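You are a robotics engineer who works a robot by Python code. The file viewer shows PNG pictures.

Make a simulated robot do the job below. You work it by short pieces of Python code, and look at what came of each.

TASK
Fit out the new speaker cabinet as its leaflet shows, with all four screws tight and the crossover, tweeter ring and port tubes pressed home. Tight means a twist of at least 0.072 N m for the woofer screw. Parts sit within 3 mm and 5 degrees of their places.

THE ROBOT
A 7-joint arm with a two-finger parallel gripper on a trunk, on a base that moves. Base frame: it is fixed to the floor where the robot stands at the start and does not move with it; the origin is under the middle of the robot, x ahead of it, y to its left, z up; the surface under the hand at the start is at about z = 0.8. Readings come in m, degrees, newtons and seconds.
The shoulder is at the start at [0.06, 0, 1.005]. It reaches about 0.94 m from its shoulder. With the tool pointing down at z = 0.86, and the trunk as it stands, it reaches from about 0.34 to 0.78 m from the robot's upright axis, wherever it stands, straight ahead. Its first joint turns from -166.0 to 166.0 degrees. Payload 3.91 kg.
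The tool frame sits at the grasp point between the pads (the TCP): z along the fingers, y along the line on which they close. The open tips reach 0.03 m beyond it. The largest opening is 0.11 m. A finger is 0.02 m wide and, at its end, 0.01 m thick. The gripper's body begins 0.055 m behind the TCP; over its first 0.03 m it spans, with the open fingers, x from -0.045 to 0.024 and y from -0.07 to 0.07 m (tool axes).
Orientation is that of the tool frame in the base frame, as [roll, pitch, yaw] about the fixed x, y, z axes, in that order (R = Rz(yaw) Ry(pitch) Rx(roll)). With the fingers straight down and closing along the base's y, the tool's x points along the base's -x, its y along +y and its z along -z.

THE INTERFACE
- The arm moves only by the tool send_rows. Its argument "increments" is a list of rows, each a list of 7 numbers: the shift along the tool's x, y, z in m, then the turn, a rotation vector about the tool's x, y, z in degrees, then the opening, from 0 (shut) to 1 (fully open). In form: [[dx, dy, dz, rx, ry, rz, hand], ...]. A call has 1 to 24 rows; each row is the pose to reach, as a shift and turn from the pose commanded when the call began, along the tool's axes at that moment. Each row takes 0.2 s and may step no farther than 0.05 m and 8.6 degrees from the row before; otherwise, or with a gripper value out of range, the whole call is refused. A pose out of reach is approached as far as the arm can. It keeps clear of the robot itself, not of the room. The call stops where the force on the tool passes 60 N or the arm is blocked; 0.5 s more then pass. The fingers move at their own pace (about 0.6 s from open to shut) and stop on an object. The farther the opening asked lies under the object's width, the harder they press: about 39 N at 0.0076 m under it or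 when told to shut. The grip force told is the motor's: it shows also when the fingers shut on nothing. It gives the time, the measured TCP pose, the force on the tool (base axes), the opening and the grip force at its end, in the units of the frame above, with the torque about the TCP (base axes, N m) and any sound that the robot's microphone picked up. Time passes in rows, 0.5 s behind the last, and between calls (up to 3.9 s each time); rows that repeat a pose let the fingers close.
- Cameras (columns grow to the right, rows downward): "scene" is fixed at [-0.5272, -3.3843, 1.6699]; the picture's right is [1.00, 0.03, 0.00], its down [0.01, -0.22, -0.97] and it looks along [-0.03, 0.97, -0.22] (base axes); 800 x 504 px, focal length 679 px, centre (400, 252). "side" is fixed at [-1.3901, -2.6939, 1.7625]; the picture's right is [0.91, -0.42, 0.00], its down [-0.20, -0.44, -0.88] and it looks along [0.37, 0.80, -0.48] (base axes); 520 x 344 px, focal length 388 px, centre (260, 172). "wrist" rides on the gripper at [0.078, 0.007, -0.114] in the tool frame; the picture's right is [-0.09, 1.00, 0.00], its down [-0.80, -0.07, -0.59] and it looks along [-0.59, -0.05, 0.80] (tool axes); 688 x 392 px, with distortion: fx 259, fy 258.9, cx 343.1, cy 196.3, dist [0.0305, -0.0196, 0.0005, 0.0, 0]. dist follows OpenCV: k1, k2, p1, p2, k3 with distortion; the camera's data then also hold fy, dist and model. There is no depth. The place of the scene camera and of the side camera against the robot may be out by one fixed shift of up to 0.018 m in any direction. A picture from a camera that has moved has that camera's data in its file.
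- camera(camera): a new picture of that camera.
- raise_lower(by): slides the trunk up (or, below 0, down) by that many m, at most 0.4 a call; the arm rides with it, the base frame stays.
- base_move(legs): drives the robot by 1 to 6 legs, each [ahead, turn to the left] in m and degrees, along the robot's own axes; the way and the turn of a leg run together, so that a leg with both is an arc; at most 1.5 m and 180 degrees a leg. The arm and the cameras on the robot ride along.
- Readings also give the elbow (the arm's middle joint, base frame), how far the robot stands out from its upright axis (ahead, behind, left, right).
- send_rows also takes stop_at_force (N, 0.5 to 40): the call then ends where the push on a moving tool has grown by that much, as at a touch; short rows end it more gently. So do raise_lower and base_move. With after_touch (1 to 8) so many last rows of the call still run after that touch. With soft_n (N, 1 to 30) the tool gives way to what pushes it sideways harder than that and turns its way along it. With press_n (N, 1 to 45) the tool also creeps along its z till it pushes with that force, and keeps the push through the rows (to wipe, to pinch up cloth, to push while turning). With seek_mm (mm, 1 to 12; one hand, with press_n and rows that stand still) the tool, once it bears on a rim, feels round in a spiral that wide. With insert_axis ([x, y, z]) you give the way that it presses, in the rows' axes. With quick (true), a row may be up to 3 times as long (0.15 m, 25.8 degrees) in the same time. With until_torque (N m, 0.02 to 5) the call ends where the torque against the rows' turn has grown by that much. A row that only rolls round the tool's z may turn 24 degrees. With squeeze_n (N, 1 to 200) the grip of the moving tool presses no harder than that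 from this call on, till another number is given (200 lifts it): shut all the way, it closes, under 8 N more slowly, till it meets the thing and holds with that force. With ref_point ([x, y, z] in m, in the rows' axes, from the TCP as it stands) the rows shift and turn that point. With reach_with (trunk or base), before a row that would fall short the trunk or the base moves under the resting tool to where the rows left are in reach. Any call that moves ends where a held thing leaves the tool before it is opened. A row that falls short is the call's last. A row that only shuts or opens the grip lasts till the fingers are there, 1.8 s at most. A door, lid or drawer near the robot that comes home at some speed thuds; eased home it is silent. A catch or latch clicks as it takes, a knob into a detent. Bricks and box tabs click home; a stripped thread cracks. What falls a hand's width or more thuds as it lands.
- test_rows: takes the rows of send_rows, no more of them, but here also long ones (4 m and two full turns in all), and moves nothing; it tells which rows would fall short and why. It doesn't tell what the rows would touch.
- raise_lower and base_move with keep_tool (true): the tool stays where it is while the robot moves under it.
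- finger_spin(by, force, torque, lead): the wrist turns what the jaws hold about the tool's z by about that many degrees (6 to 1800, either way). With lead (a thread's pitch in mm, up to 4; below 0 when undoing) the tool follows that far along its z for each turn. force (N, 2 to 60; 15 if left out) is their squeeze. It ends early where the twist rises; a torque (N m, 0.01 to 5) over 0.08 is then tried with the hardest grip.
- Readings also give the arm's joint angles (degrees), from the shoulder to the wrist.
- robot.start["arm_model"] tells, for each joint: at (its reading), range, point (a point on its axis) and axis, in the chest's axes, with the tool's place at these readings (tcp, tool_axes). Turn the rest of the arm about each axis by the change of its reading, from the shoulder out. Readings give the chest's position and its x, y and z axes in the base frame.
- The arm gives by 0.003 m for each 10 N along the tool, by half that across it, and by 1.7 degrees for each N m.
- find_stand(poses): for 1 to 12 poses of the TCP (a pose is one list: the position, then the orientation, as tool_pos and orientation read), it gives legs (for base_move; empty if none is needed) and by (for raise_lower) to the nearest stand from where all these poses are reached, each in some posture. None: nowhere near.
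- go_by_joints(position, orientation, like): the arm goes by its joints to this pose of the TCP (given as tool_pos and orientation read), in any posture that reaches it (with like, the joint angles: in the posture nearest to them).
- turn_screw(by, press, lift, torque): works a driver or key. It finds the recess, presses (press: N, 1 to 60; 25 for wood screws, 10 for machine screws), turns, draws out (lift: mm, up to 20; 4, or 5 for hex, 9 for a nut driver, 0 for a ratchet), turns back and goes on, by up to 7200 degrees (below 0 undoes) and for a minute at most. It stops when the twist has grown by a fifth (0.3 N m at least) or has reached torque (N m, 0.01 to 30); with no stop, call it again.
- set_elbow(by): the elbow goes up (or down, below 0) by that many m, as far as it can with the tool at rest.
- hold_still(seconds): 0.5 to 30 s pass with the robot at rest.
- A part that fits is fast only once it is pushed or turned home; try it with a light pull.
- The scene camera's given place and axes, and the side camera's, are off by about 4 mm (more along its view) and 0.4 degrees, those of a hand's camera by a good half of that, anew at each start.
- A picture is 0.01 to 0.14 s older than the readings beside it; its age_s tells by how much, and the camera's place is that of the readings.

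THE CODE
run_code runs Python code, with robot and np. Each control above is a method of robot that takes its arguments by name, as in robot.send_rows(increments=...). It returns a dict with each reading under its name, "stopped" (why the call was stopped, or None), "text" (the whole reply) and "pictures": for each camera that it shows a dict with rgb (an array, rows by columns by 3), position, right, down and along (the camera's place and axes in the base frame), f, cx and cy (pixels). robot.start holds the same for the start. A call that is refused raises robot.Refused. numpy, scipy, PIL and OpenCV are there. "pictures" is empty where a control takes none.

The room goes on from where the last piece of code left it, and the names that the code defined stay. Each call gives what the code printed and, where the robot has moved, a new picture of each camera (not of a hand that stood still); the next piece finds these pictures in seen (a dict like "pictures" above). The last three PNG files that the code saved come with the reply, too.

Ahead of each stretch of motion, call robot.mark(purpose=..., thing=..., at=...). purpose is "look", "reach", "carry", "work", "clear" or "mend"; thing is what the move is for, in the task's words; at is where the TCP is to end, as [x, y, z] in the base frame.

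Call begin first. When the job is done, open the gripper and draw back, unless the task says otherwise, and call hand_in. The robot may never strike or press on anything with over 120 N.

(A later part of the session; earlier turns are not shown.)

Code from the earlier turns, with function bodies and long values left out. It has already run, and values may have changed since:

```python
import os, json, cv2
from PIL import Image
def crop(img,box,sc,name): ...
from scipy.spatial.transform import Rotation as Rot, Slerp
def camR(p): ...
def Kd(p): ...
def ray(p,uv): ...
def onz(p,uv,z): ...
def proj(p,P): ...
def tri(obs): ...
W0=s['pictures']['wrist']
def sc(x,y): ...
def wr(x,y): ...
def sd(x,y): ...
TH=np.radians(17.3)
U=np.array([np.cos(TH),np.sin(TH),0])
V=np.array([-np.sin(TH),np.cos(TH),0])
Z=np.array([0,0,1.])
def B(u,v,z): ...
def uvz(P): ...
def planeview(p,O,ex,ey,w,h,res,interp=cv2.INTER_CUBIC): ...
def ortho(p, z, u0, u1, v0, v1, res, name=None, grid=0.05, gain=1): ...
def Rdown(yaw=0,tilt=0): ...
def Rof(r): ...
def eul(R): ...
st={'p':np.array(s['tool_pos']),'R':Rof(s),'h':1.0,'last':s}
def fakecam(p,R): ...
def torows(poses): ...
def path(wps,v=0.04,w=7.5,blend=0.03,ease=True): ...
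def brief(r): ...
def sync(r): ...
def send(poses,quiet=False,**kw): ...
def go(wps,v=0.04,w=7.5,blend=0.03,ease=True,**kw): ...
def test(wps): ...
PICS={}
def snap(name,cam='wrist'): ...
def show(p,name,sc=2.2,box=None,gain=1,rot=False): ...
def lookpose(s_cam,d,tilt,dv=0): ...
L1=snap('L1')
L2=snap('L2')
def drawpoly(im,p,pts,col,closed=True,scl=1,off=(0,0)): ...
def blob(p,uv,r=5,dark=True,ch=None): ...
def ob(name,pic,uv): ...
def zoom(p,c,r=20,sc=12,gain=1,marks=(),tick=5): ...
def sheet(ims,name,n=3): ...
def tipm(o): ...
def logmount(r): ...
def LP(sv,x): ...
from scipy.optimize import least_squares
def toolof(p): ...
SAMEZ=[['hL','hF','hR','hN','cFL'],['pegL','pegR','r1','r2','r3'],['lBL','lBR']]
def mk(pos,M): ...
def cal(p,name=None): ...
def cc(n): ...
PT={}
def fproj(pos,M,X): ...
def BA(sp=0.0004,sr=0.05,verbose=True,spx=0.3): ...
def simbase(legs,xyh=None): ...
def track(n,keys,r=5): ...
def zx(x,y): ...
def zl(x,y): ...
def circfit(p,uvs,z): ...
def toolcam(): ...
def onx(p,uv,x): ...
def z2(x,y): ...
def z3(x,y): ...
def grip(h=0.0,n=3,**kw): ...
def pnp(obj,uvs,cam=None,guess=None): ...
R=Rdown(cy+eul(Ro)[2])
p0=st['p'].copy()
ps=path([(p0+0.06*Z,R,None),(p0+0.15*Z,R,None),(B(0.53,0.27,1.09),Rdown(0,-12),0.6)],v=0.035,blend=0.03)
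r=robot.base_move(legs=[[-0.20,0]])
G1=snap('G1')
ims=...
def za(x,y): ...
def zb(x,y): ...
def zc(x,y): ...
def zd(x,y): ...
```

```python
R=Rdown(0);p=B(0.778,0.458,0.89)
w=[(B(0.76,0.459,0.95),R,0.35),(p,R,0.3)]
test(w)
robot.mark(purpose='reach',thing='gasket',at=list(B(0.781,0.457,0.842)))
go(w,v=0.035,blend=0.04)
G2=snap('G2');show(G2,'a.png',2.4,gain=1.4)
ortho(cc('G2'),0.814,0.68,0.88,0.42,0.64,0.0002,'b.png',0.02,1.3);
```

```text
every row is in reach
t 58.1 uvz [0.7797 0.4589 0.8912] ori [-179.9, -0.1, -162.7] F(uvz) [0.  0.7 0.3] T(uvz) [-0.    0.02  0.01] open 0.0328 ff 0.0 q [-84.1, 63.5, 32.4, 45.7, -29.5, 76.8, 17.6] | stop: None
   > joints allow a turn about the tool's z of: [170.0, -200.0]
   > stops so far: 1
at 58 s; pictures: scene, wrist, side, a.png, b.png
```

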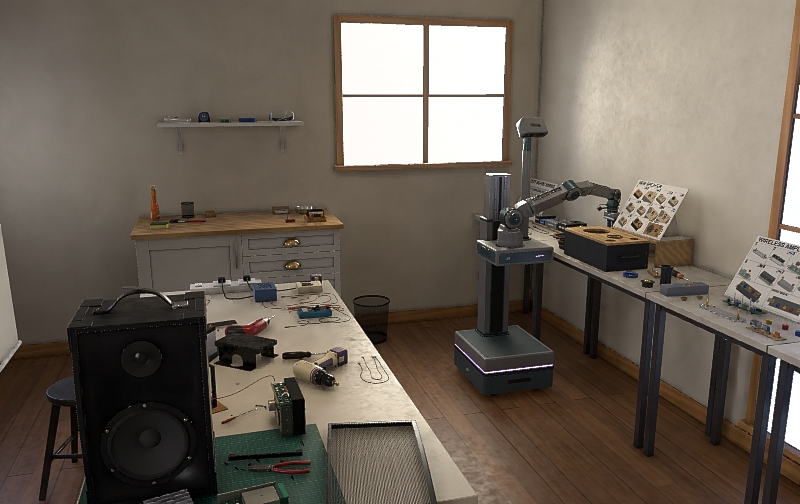

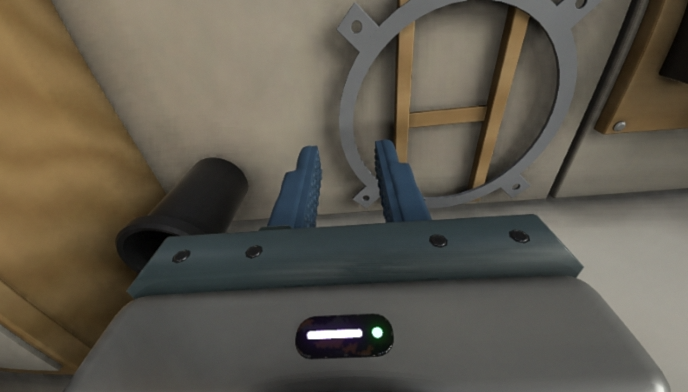

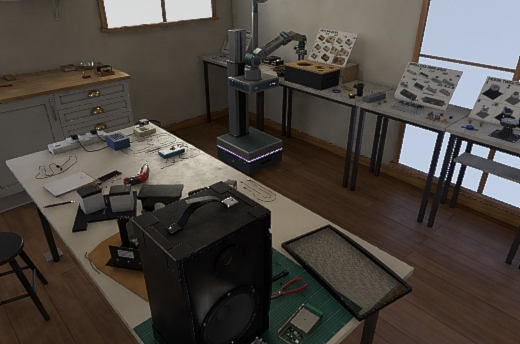

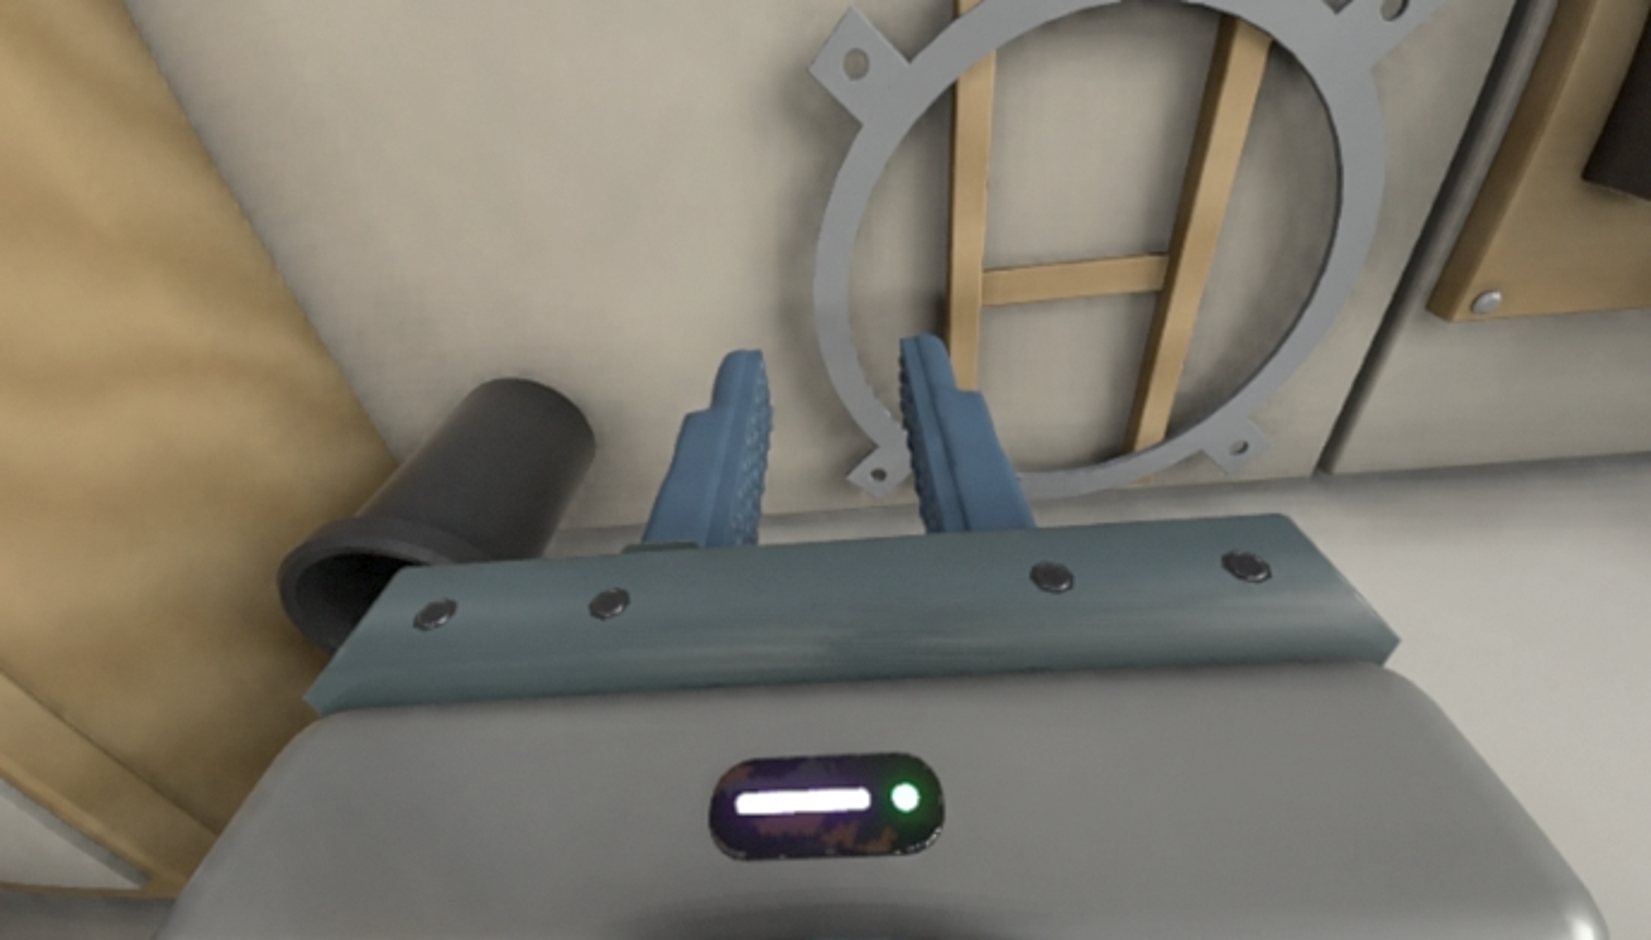

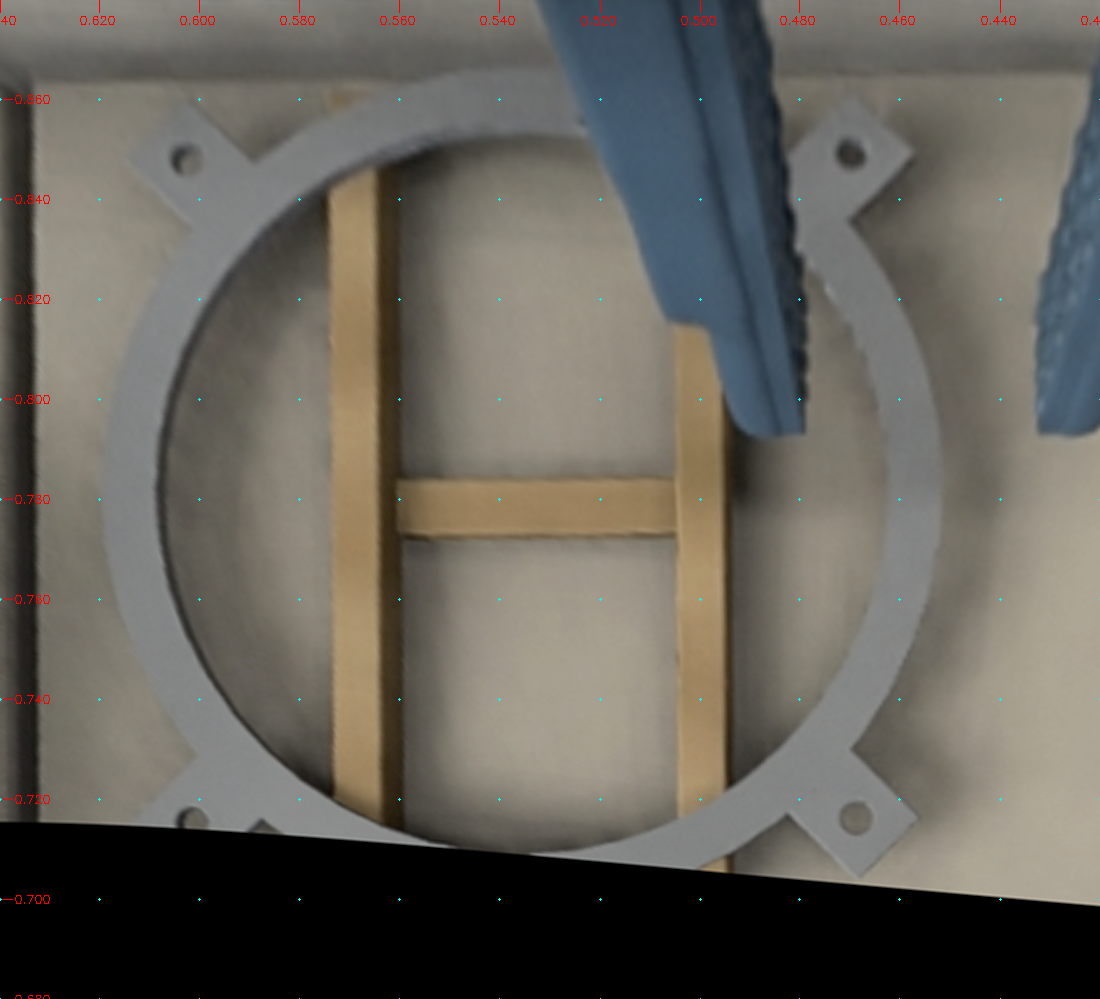

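```python
def o2w(x,y,u1,v1,res,z): return B(u1-(y+.5)*res,v1-(x+.5)*res,z)
q=cc('G2')
for k,xy in {'g1':(856,818),'g2':(851,152),'g3':(186,159)}.items(): ob(k,'G2',proj(q,o2w(*xy,.88,.64,.0002,.814)))
BA(0.001,0.1,verbose=False)
for k in('g1','g2','g3'): print(k,uvz(PT[k]))
q=cc('G2');print(uvz(q['tp']-st['p']))
gc=(PT['g1']+PT['g3'])/2;d=PT['g2']-PT['g1'];gy=np.degrees(np.arctan2(d@V,d@U));print(uvz(gc),gy)
R=Rdown(gy);pg=gc-0.078*R[:,1];pg[2]=gc[2]+0.03-0.0038;print(uvz(pg))
go([(pg+0.03*Z,R,0.3),(pg,R,0.28)],v=0.014,blend=0.008)
G3=snap('G3');show(G3,'a.png',4,(280,0,640,240),gain=1.4)
```

```text
cost 78.2 dof 106 t mm [-1.7 -2.2  0.3] [0.5 0.3 0.8] r deg [ 0.17 -0.06 -0.04] [0.08 0.11 0.08] fing [ 1.8 -0.5 -0.4]
[('pegL', 'X6', array([ 0.6, -1.2]))]
g1 [0.7154 0.4683 0.8141]
g2 [0.848  0.4693 0.8142]
g3 [0.8471 0.6021 0.8142]
[ 0.0013 -0.0008  0.0022]
[0.7813 0.5352 0.8141] 0.4530024643797202
[0.7819 0.4572 0.8403]
t 59.7 uvz [0.7847 0.4566 0.8397] ori [-179.7, 0.0, -162.1] F(uvz) [0.  0.1 1.2] T(uvz) [-0.02  0.02  0.02] open 0.0313 ff 0.1 q [-84.2, 67.2, 31.2, 46.7, -30.3, 72.1, 17.3] | stop: None
   > joints allow a turn about the tool's z of: [170.0, -200.0]
   > stops so far: 1
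at 60 s; pictures: scene, wrist, side, a.png
```

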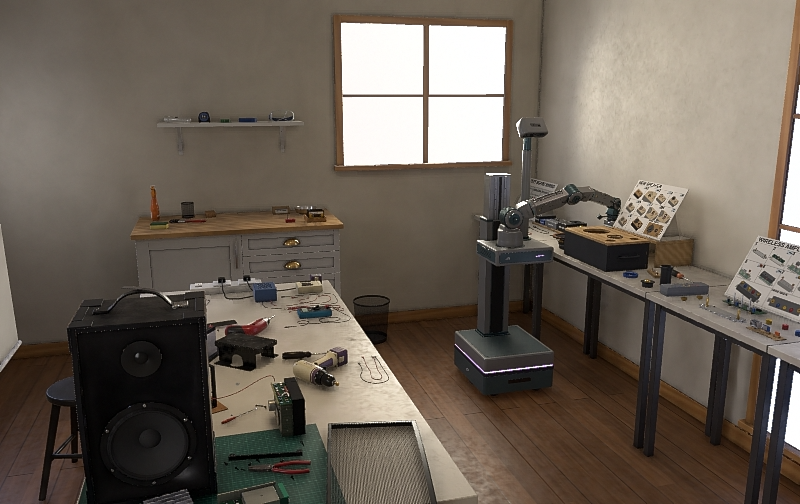

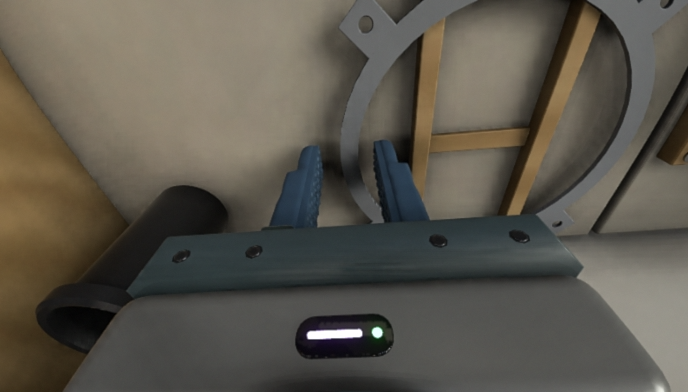

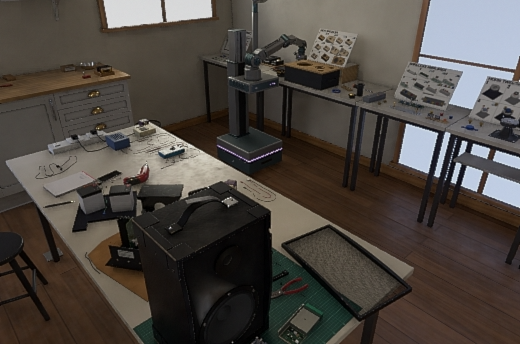

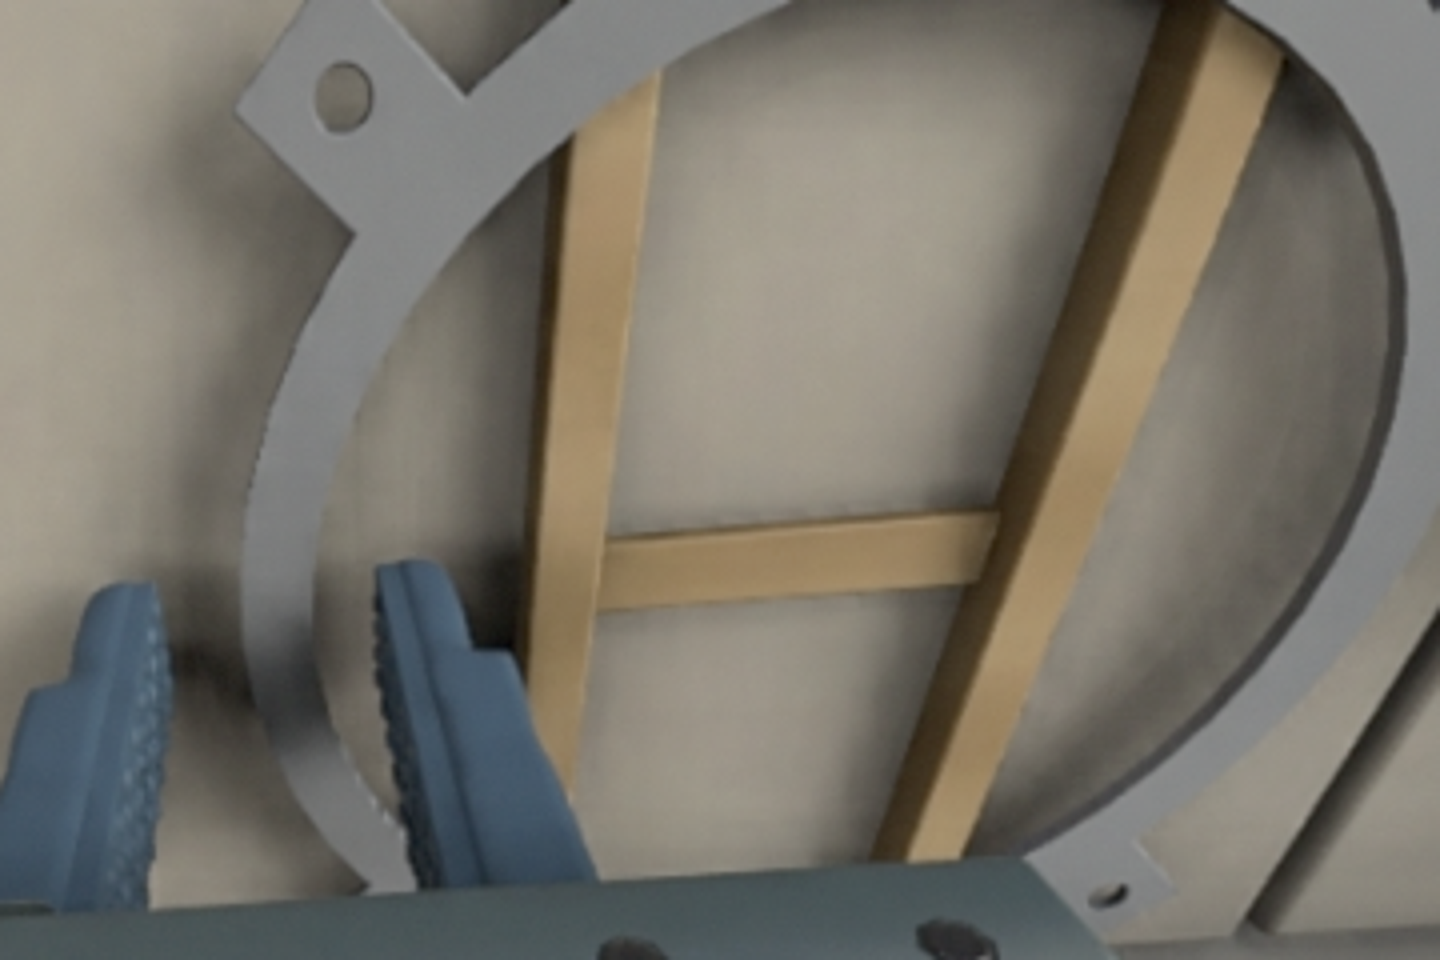

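```python
from scipy.ndimage import map_coordinates, gaussian_filter
def circ(r,z=0,c=(0,0),a0=0,a1=360,n=60):
    a=np.radians(np.linspace(a0,a1,n,endpoint=False))
    return np.c_[c[0]+r*np.cos(a),c[1]+r*np.sin(a),np.full(n,z)],np.c_[-np.sin(a),np.cos(a),0*a]
def seg(a,b,n=6):
    a=np.array(a,float);b=np.array(b,float);t=(np.arange(n)+.5)/n
    return a+t[:,None]*(b-a),np.tile((b-a)/np.linalg.norm(b-a),(n,1))
def cat(*m): return np.vstack([a for a,b in m]),np.vstack([b for a,b in m])
def handmask(opening):
    m=np.zeros((392,688),'u1');T=toolcam()
    cv2.fillPoly(m,[np.array([(163,234),(538,210),(586,264),(688,392),(60,392),(124,289)])],1)
    for sg in(1,-1):
        for z0,z1,th in((.031,.008,.011),(.012,-.056,.0165)):
            P=np.array([(x,sg*(opening/2+y),z) for x in(-.0105,.0105) for y in(-.0003,th) for z in(z0,z1)])
            cv2.fillConvexPoly(m,cv2.convexHull(np.round(proj(T,P)).astype(np.int32)),1)
    return cv2.dilate(m,np.ones((3,3),'u1'))
def edgefit(pic,cam,model,p,R,mask=None,free=(0,1,2,3,4,5),rng=(6,4,2.5,2),minc=4,prior=None,draw=None,sc=3,box=None,gain=1.4):
    img=gaussian_filter((255*(pic['rgb']/255.)**.7),(0.6,0.6,0));X,T=model;p=np.array(p,float);p00=p.copy();R00=R.copy();free=list(free);M=camR(cam);o=cam['position']
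    for rg in rng:
        W=p+X@R.T;uv=fproj(o,M,W);t=fproj(o,M,W+1e-4*T@R.T)-uv;t/=np.linalg.norm(t,axis=1)[:,None];n=np.c_[-t[:,1],t[:,0]]
        ss=np.arange(-rg-.5,rg+.51,.25);S=uv[:,None]+ss[None,:,None]*n[:,None]
        ok=(S[...,0].min(1)>1)&(S[...,0].max(1)<686)&(S[...,1].min(1)>1)&(S[...,1].max(1)<390)
        if mask is not None: ok&=map_coordinates(mask,[S[...,1],S[...,0]],order=0).max(1)==0
        pr=np.stack([sum(map_coordinates(img[...,c],[S[...,1]+k*t[:,1:2],S[...,0]+k*t[:,0:1]],order=3,mode='nearest') for k in(-.7,0,.7))/3 for c in range(3)],-1)
        g=np.linalg.norm(pr[:,2:]-pr[:,:-2],axis=2)*2;s2=ss[1:-1]
        i=(g*np.exp(-.5*(s2/rg/1.2)**2)).argmax(1);ar=np.arange(len(i));ok&=(i>0)&(i<len(s2)-1);i=np.clip(i,1,len(s2)-2)
        a,b,c=g[ar,i-1],g[ar,i],g[ar,i+1];ok&=(b>minc)
        d=s2[i]+.25*np.clip(.5*(a-c)/np.minimum(a-2*b+c,-1e-9),-1,1);E=uv+d[:,None]*n
        def pose(x):
            y=np.zeros(6);y[free]=x;return p+y[:3],R@Rot.from_rotvec(y[3:]).as_matrix()
        def f(x):
            pp,RR=pose(x);r=((fproj(o,M,pp+X[ok]@RR.T)-E[ok])*n[ok]).sum(1)
            if prior is not None: r=np.r_[r,.3*np.r_[pp-p00,Rot.from_matrix(R00.T@RR).as_rotvec(degrees=True)]/prior]
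            return r
        so=least_squares(f,np.zeros(len(free)),loss='soft_l1',f_scale=.4,x_scale=1e-3);p,R=pose(so.x)
    rms=np.median(np.abs(so.fun))
    if draw:
        uv=fproj(o,M,p+X@R.T)
        if box is None: box=(int(max(0,uv[:,0].min()-15)),int(max(0,uv[:,1].min()-15)),int(min(688,uv[:,0].max()+15)),int(min(392,uv[:,1].max()+15)))
        im=(255*(pic['rgb']/255.)**(1/gain)).astype('u1')
        big=cv2.warpAffine(im,np.array([[sc,0,-box[0]*sc],[0,sc,-box[1]*sc]],float),(int((box[2]-box[0])*sc),int((box[3]-box[1])*sc)),flags=cv2.INTER_CUBIC)
        for u_,k in zip(uv,ok): cv2.circle(big,tuple(np.round((u_-box[:2])*sc*16).astype(int).tolist()),22,(0,255,0) if k else (255,0,0),-1,cv2.LINE_AA,4)
        Image.fromarray(big).save(draw)
    return p,R,rms,int(ok.sum())
def lugs(z,r0=.084,r1=.102,w=.0085,rh=.00325):
    ms=[]
    for k in range(4):
        Q=Rot.from_euler('z',90*k,degrees=True).as_matrix()
        m=cat(circ(rh,z,(.094,0),n=8),seg((r0+.002,w,z),(r1,w,z),4),seg((r0+.002,-w,z),(r1,-w,z),4),seg((r1,-w,z),(r1,w,z),4))
        ms.append((m[0]@Q.T,m[1]@Q.T))
    return cat(*ms)
def ringarcs(r,z,gap=9,n=14): return cat(*[circ(r,z,a0=90*k+gap,a1=90*k+90-gap+4,n=n) for k in range(4)])
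def Rz(a): return Rot.from_euler('z',a,degrees=True).as_matrix()
GM=cat(ringarcs(.0835,0),circ(.073,0),lugs(0))
q=cc('G3');Rg=Rz(np.degrees(TH)+gy+45)
p_,R_,e,n=edgefit(G3,q,GM,gc,Rg,handmask(.0313),free=(0,1,2,5),draw='a.png',sc=4)
print(q['tR'].T@(p_-q['tp']),eul(q['tR'].T@R_),e,n)
```

```text
[0.0012 0.0797 0.0261] [179.9822   0.0873 135.0625] 0.2590719752119982 95
at 60 s; pictures: a.png
```

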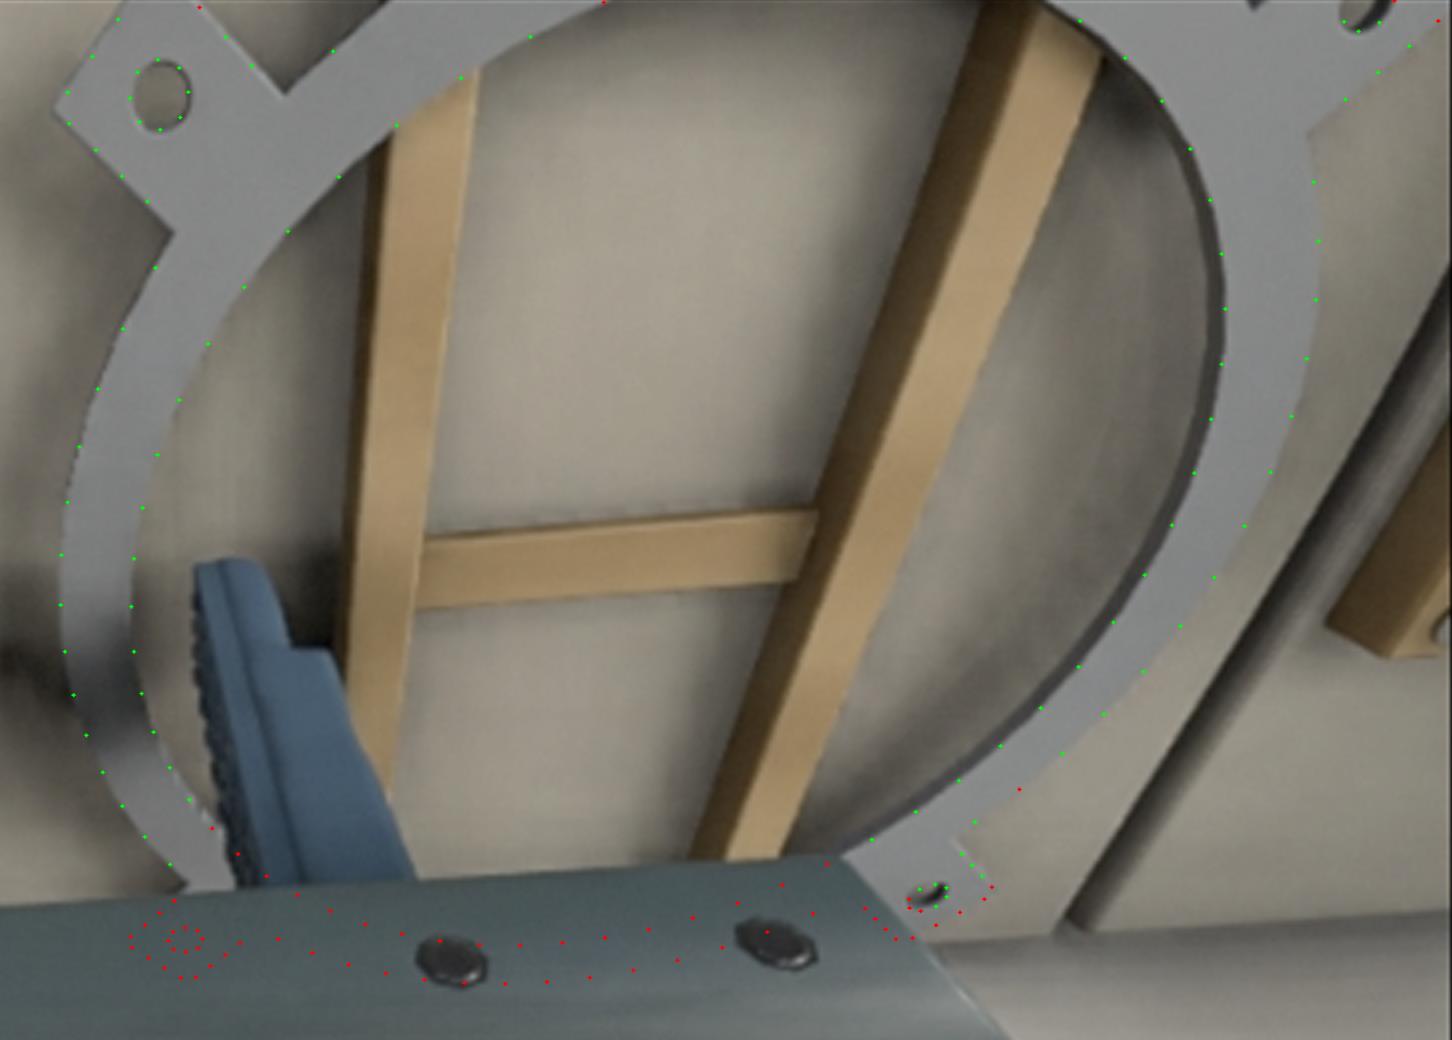

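```python
r=grip(0,2)
robot.mark(purpose='carry',thing='gasket',at=list(B(0.435,0.093,0.98)))
go([(st['p']+0.04*Z,None,None)],v=0.013)
G4=snap('G4');q=cc('G4')
pT,RT=np.array([0.0012,0.078,0.0261]),Rot.from_euler('xyz',[180,0,135],degrees=True).as_matrix()
pT,RT,e,n=edgefit(G4,toolcam(),GM,pT,RT,handmask(.01),draw='a.png',sc=4,rng=(10,6,4,2.5,2));print(pT,eul(RT),e,n)
```

```text
t 60.7 uvz [0.7843 0.457  0.84  ] ori [-179.7, 0.0, -162.1] F(uvz) [0.5 0.2 0.6] T(uvz) [-0.01 -0.01 -0.03] open 0.0082 ff 39.0 q [-84.2, 67.1, 31.2, 46.8, -30.3, 72.1, 17.4] | stop: None
   > mean force: [-0.03, -0.13, 0.04]
   > joints allow a turn about the tool's z of: [170.0, -200.0]
   > stops so far: 1
t 62.2 uvz [0.783  0.4578 0.8814] ori [-179.7, 0.0, -162.1] F(uvz) [0.2 0.6 0.1] T(uvz) [0.   0.01 0.02] open 0.0082 ff 38.8 q [-84.5, 64.6, 31.6, 44.8, -29.3, 76.2, 16.6] | stop: None
   > joints allow a turn about the tool's z of: [170.0, -200.0]
   > stops so far: 1
[0.0013 0.0776 0.025 ] [-179.2593    0.4481  134.9178] 0.21949210695083765 84
at 62 s; pictures: scene, wrist, side, a.png
```

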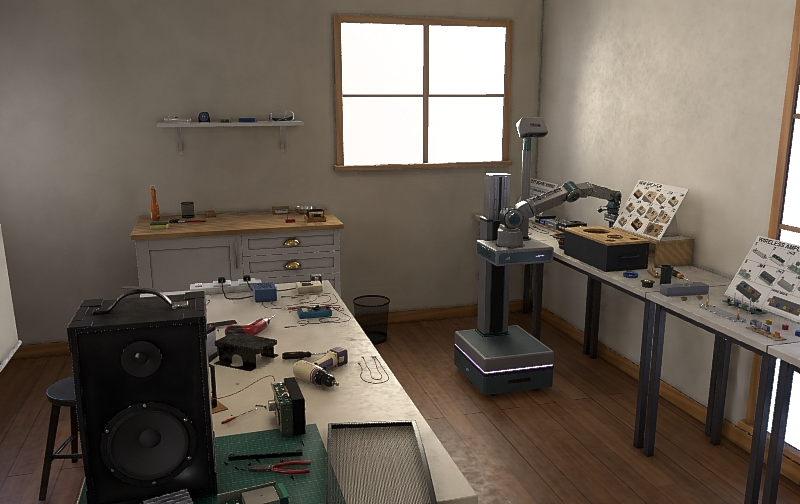

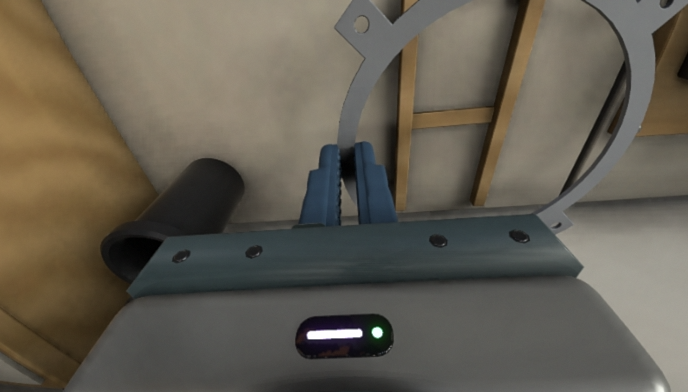

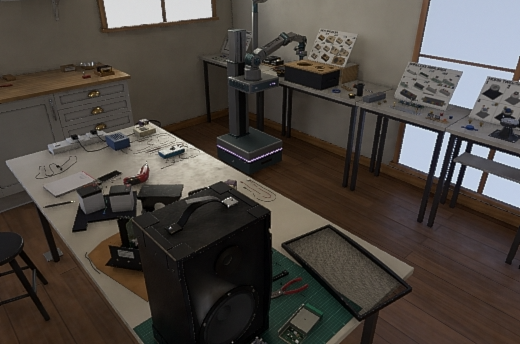

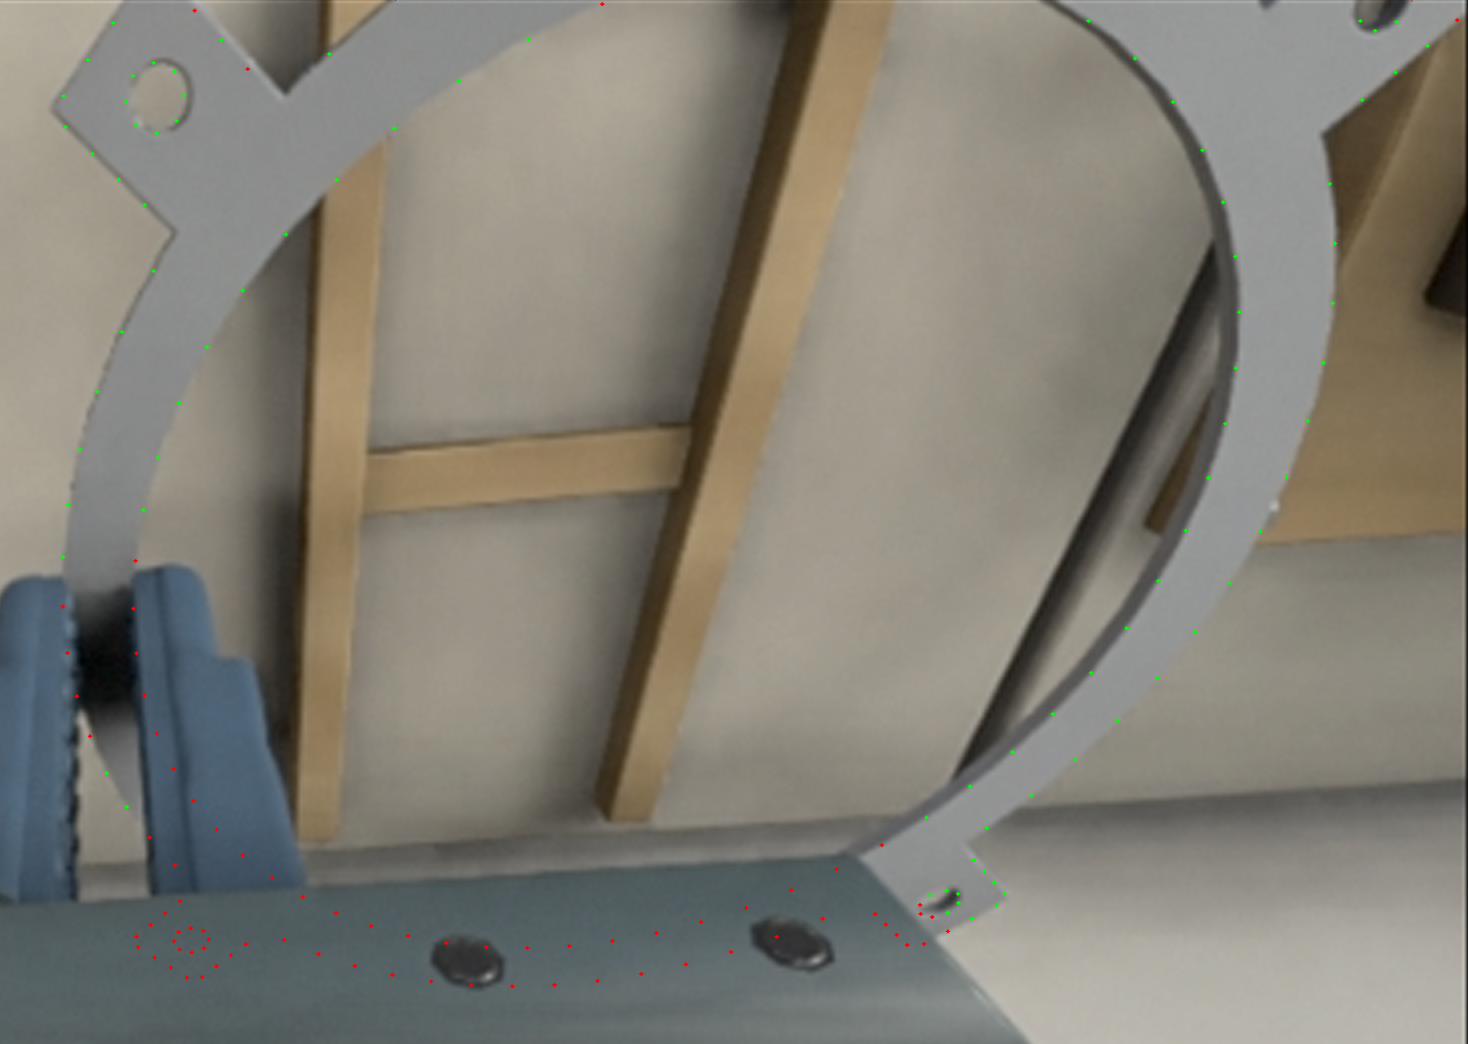

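```python
def cabframe():
    d=PT['hR']-PT['hL'];d2=PT['hF']-PT['hN'];cy=(np.degrees(np.arctan2(d@V,d@U))+90+np.degrees(np.arctan2(d2@V,d2@U)))/2
    return (PT['hL']+PT['hR']+PT['hN']+PT['hF'])/4,cy
CC,CY=cabframe();print(uvz(CC),CY)
def goalfor(pT,RT,pw,Rw):
    R=Rw@RT.T;return pw-R@pT,R
Rw=Rz(np.degrees(TH)+CY)
pgoal,Rgoal=goalfor(pT,RT,CC+0.003*Z,Rw);print(uvz(pgoal),eul(Rgoal),eul(Rdown(-44.4)))
w=[(B(0.75,0.455,0.94),Rdown(-2),None),(B(0.60,0.40,1.03),Rdown(-18),None),(pgoal+0.045*Z,Rgoal,None),(pgoal+0.012*Z,Rgoal,None)]
test(w)
go(w,v=0.03,blend=0.05)
G5=snap('G5');show(G5,'a.png',2.4,gain=1.3)
```

```text
[0.4905 0.1484 0.9512] 0.5706950932153095
[0.4372 0.0924 0.9803] [-179.1597    0.2081  152.7871] [180.    0.  152.9]
every row is in reach
t 67.3 uvz [0.44   0.091  0.9898] ori [-178.9, 0.5, 153.0] F(uvz) [-0.3  0.9  1.2] T(uvz) [-0.04  0.02 -0.01] open 0.0082 ff 38.7 q [-31.2, 17.9, 23.1, 106.9, -9.7, 56.7, 13.2] | stop: None
   > joints allow a turn about the tool's z of: [170.0, -230.0]
   > stops so far: 1
at 67 s; pictures: scene, wrist, side, a.png
```

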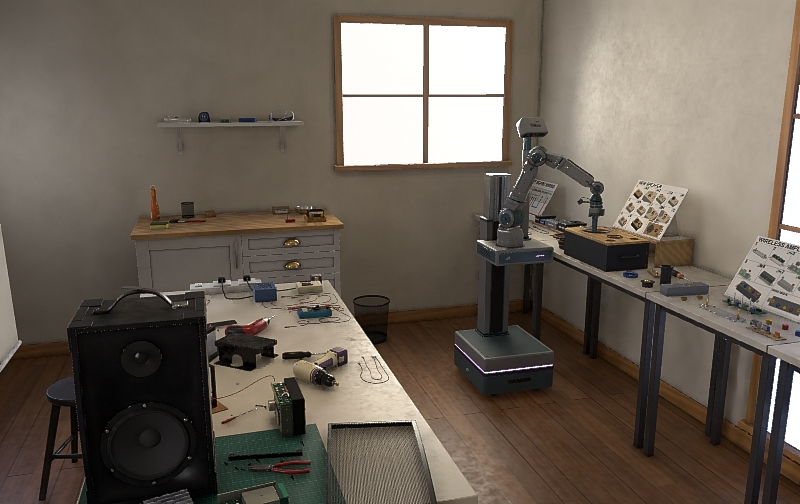

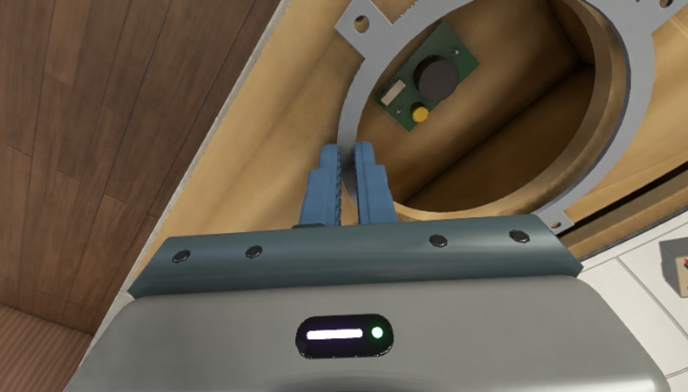

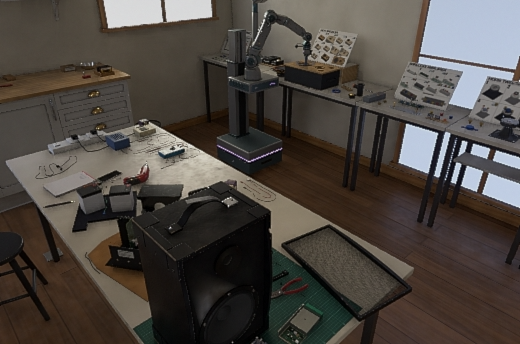

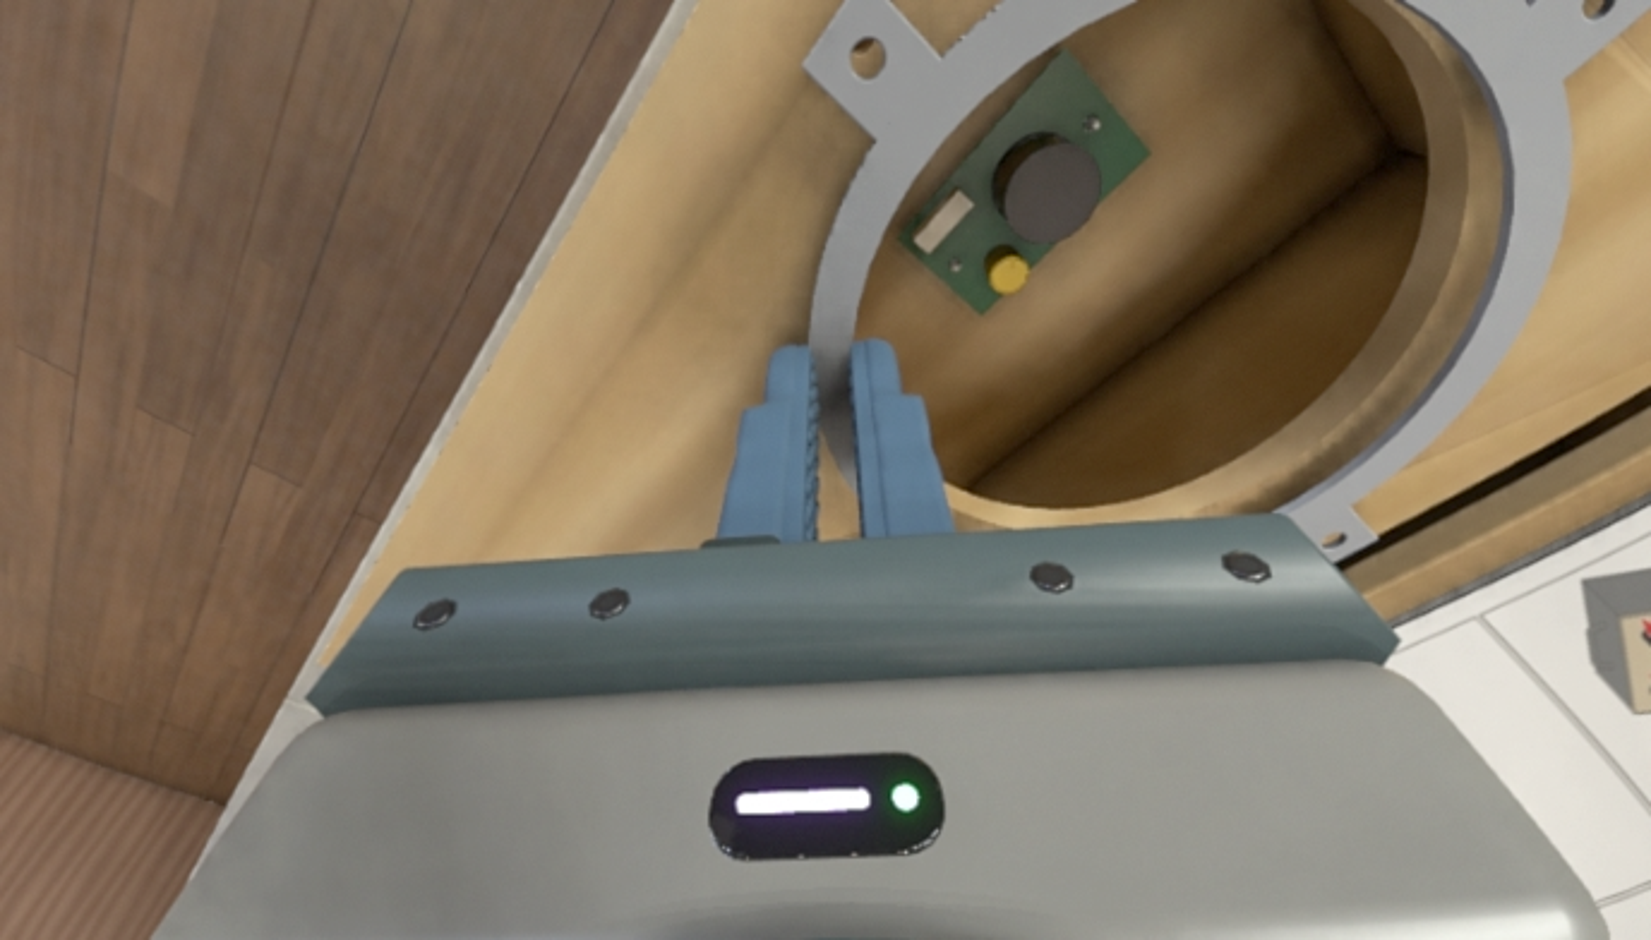

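```python
def edgepts(pic,cam,model,p,R,mask=None,rg=5,minc=5):
    img=gaussian_filter((255*(pic['rgb']/255.)**.7),(0.6,0.6,0));X,T=model;M=camR(cam);o=cam['position']
    W=p+X@R.T;uv=fproj(o,M,W);t=fproj(o,M,W+1e-4*T@R.T)-uv;t/=np.linalg.norm(t,axis=1)[:,None];n=np.c_[-t[:,1],t[:,0]]
    ss=np.arange(-rg-.5,rg+.51,.25);S=uv[:,None]+ss[None,:,None]*n[:,None]
    ok=(S[...,0].min(1)>1)&(S[...,0].max(1)<686)&(S[...,1].min(1)>1)&(S[...,1].max(1)<390)&(((W-o)@M)[:,2]>0.01)
    if mask is not None: ok&=map_coordinates(mask,[S[...,1],S[...,0]],order=0).max(1)==0
    pr=np.stack([sum(map_coordinates(img[...,c],[S[...,1]+k*t[:,1:2],S[...,0]+k*t[:,0:1]],order=3,mode='nearest') for k in(-.7,0,.7))/3 for c in range(3)],-1)
    g=np.linalg.norm(pr[:,2:]-pr[:,:-2],axis=2)*2;s2=ss[1:-1]
    i=(g*np.exp(-.5*(s2/rg/1.2)**2)).argmax(1);ar=np.arange(len(i));ok&=(i>0)&(i<len(s2)-1);i=np.clip(i,1,len(s2)-2)
    a,b,c=g[ar,i-1],g[ar,i],g[ar,i+1];ok&=(b>minc)
    d=s2[i]+.25*np.clip(.5*(a-c)/np.minimum(a-2*b+c,-1e-9),-1,1);return (uv+d[:,None]*n)[ok]
Rc=Rz(np.degrees(TH)+CY)
def tocab(P): return (P-CC)@Rc
for n,o in(('W0',.11),('C1',.066),('C3',.066),('X6',.035),('X7',.035),('G1',.066)):
    q=cc(n);out=[n]
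    cp=tocab(q['position']);a=np.degrees(np.arctan2(cp[1],cp[0]))
    E=edgepts(PICS[n],q,circ(.073,0,a0=a-70,a1=a+70,n=30),CC,Rc,handmask(o),4)
    if len(E): rr_=np.linalg.norm(tocab(onz(q,E,CC[2]))[:,:2],axis=1);out+=['R',np.percentile(rr_,[25,50,75])]
    for nm,sg,ax in(('near',seg((-.123,-.25,0),(-.123,.12,0),50),0),('far',seg((.123,-.25,0),(.123,.12,0),50),0),('left',seg((-.12,.128,0),(.12,.128,0),30),1),('right',seg((-.12,-.30,0),(.12,-.30,0),30),1)):
        E=edgepts(PICS[n],q,sg,CC,Rc,handmask(o),4)
        if len(E)>3: out+=[nm,np.percentile(tocab(onz(q,E,CC[2]))[:,ax],[25,50,75])]
    print(*out)
```

```text
W0 R [0.0726 0.0728 0.0731] near [-0.1231 -0.123  -0.1229] far [0.1223 0.1224 0.1225] left [0.1282 0.1283 0.1285] right [-0.3005 -0.3002 -0.2999]
C1 R [0.0725 0.0726 0.0727] near [-0.122  -0.122  -0.1219] far [0.1221 0.1221 0.1223]
C3 R [0.0725 0.0726 0.0727] near [-0.122  -0.1219 -0.1218] far [0.1219 0.122  0.1222] left [0.1282 0.1282 0.1282]
X6 R [0.0725 0.0726 0.0727] near [-0.1217 -0.1216 -0.1216] far [0.1219 0.122  0.1221]
X7 R [0.0726 0.0727 0.0728] near [-0.1219 -0.1219 -0.1218] far [0.1219 0.1219 0.1219]
G1 R [0.0719 0.0721 0.0725] far [0.1218 0.122  0.1221] left [0.1275 0.1276 0.1278]
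at 67 s; pictures: none, as the robot has not moved
```

```python
def relocal(pic,model,opening,extra_mask=None,draw=None,rng=(5,3,2),prior=(.0015,.0015,.0015,.12,.12,.12),sc=2.4,**kw):
    """true tool pose from the cabinet's edges"""
    q=cal(pic);m=handmask(opening)
    if extra_mask is not None: m=m|extra_mask
    # express the cabinet about the TCP so the prior is on the tool pose
    X,T=model;W=CC+X@Rc.T;Xt=(W-q['tp'])@q['tR'];Tt=(T@Rc.T)@q['tR']
    p,R,e,n=edgefit(pic,toolcam(),(Xt,Tt),np.zeros(3),np.eye(3),m,rng=rng,prior=np.array(prior),draw=draw,sc=sc,box=(0,0,688,392),**kw)
    tR=q['tR']@R.T;tp=q['tp']-tR@p
    print('reloc: tool',uvz(tp),'minus cmd (mm)',(uvz(tp-st['p'])*1e3).round(1),'rot vs cmd (uvz)',uvz(Rot.from_matrix(tR@st['R'].T).as_rotvec(degrees=True)).round(2),'rms',round(e,2),n)
    return tp,tR
def polymask(cam,P,grow=2):
    m=np.zeros((392,688),'u1');cv2.fillPoly(m,[np.round(proj(cam,P)).astype(np.int32)],1)
    return cv2.dilate(m,np.ones((2*grow+1,)*2,'u1')) if grow else m
TC=toolcam()
gm=polymask(TC,pT+circ(.0845)[0]@RT.T,1)&(1-polymask(TC,pT+circ(.0725,-.003)[0]@RT.T,0))
for k in range(4): gm|=polymask(TC,pT+(np.array([(.08,-.009,0),(.103,-.009,0),(.103,.009,0),(.08,.009,0)])@Rz(90*k).T)@RT.T,1)
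bz=PT['pegL'][2]+.002-CC[2]
board=cat(seg((-.0275,.045,bz),(.0275,.045,bz),8),seg((-.0275,-.045,bz),(.0275,-.045,bz),8),seg((-.0275,-.045,bz),(-.0275,.045,bz),10),seg((.0275,.02,bz),(.0275,.045,bz),4))
CM=cat(circ(.0726,0,a0=-60,a1=140,n=50),seg((-.122,-.2,0),(-.122,.1,0),40),seg((.122,-.1,0),(.122,.125,0),30),board)
tp,tR=relocal(G5,CM,.01,gm,'a.png')
pT,RT,e,n=edgefit(G5,TC,GM,pT,RT,handmask(.01),rng=(2.5,2));print(pT,eul(RT),e,n)
print('gasket vs cabinet',tocab(tp+tR@pT),eul(Rc.T@tR@RT))
```

```text
reloc: tool [0.4397 0.0908 0.9906] minus cmd (mm) [ 2.5 -1.6 -1.7] rot vs cmd (uvz) [-0.2   0.01  0.2 ] rms 0.17 90
[0.0015 0.0779 0.0251] [-179.5969    0.4968  134.994 ] 0.2695765423079216 85
gasket vs cabinet [ 0.0024 -0.0012  0.0129] [-0.5364 -0.042   0.1243]
at 67 s; pictures: a.png
```

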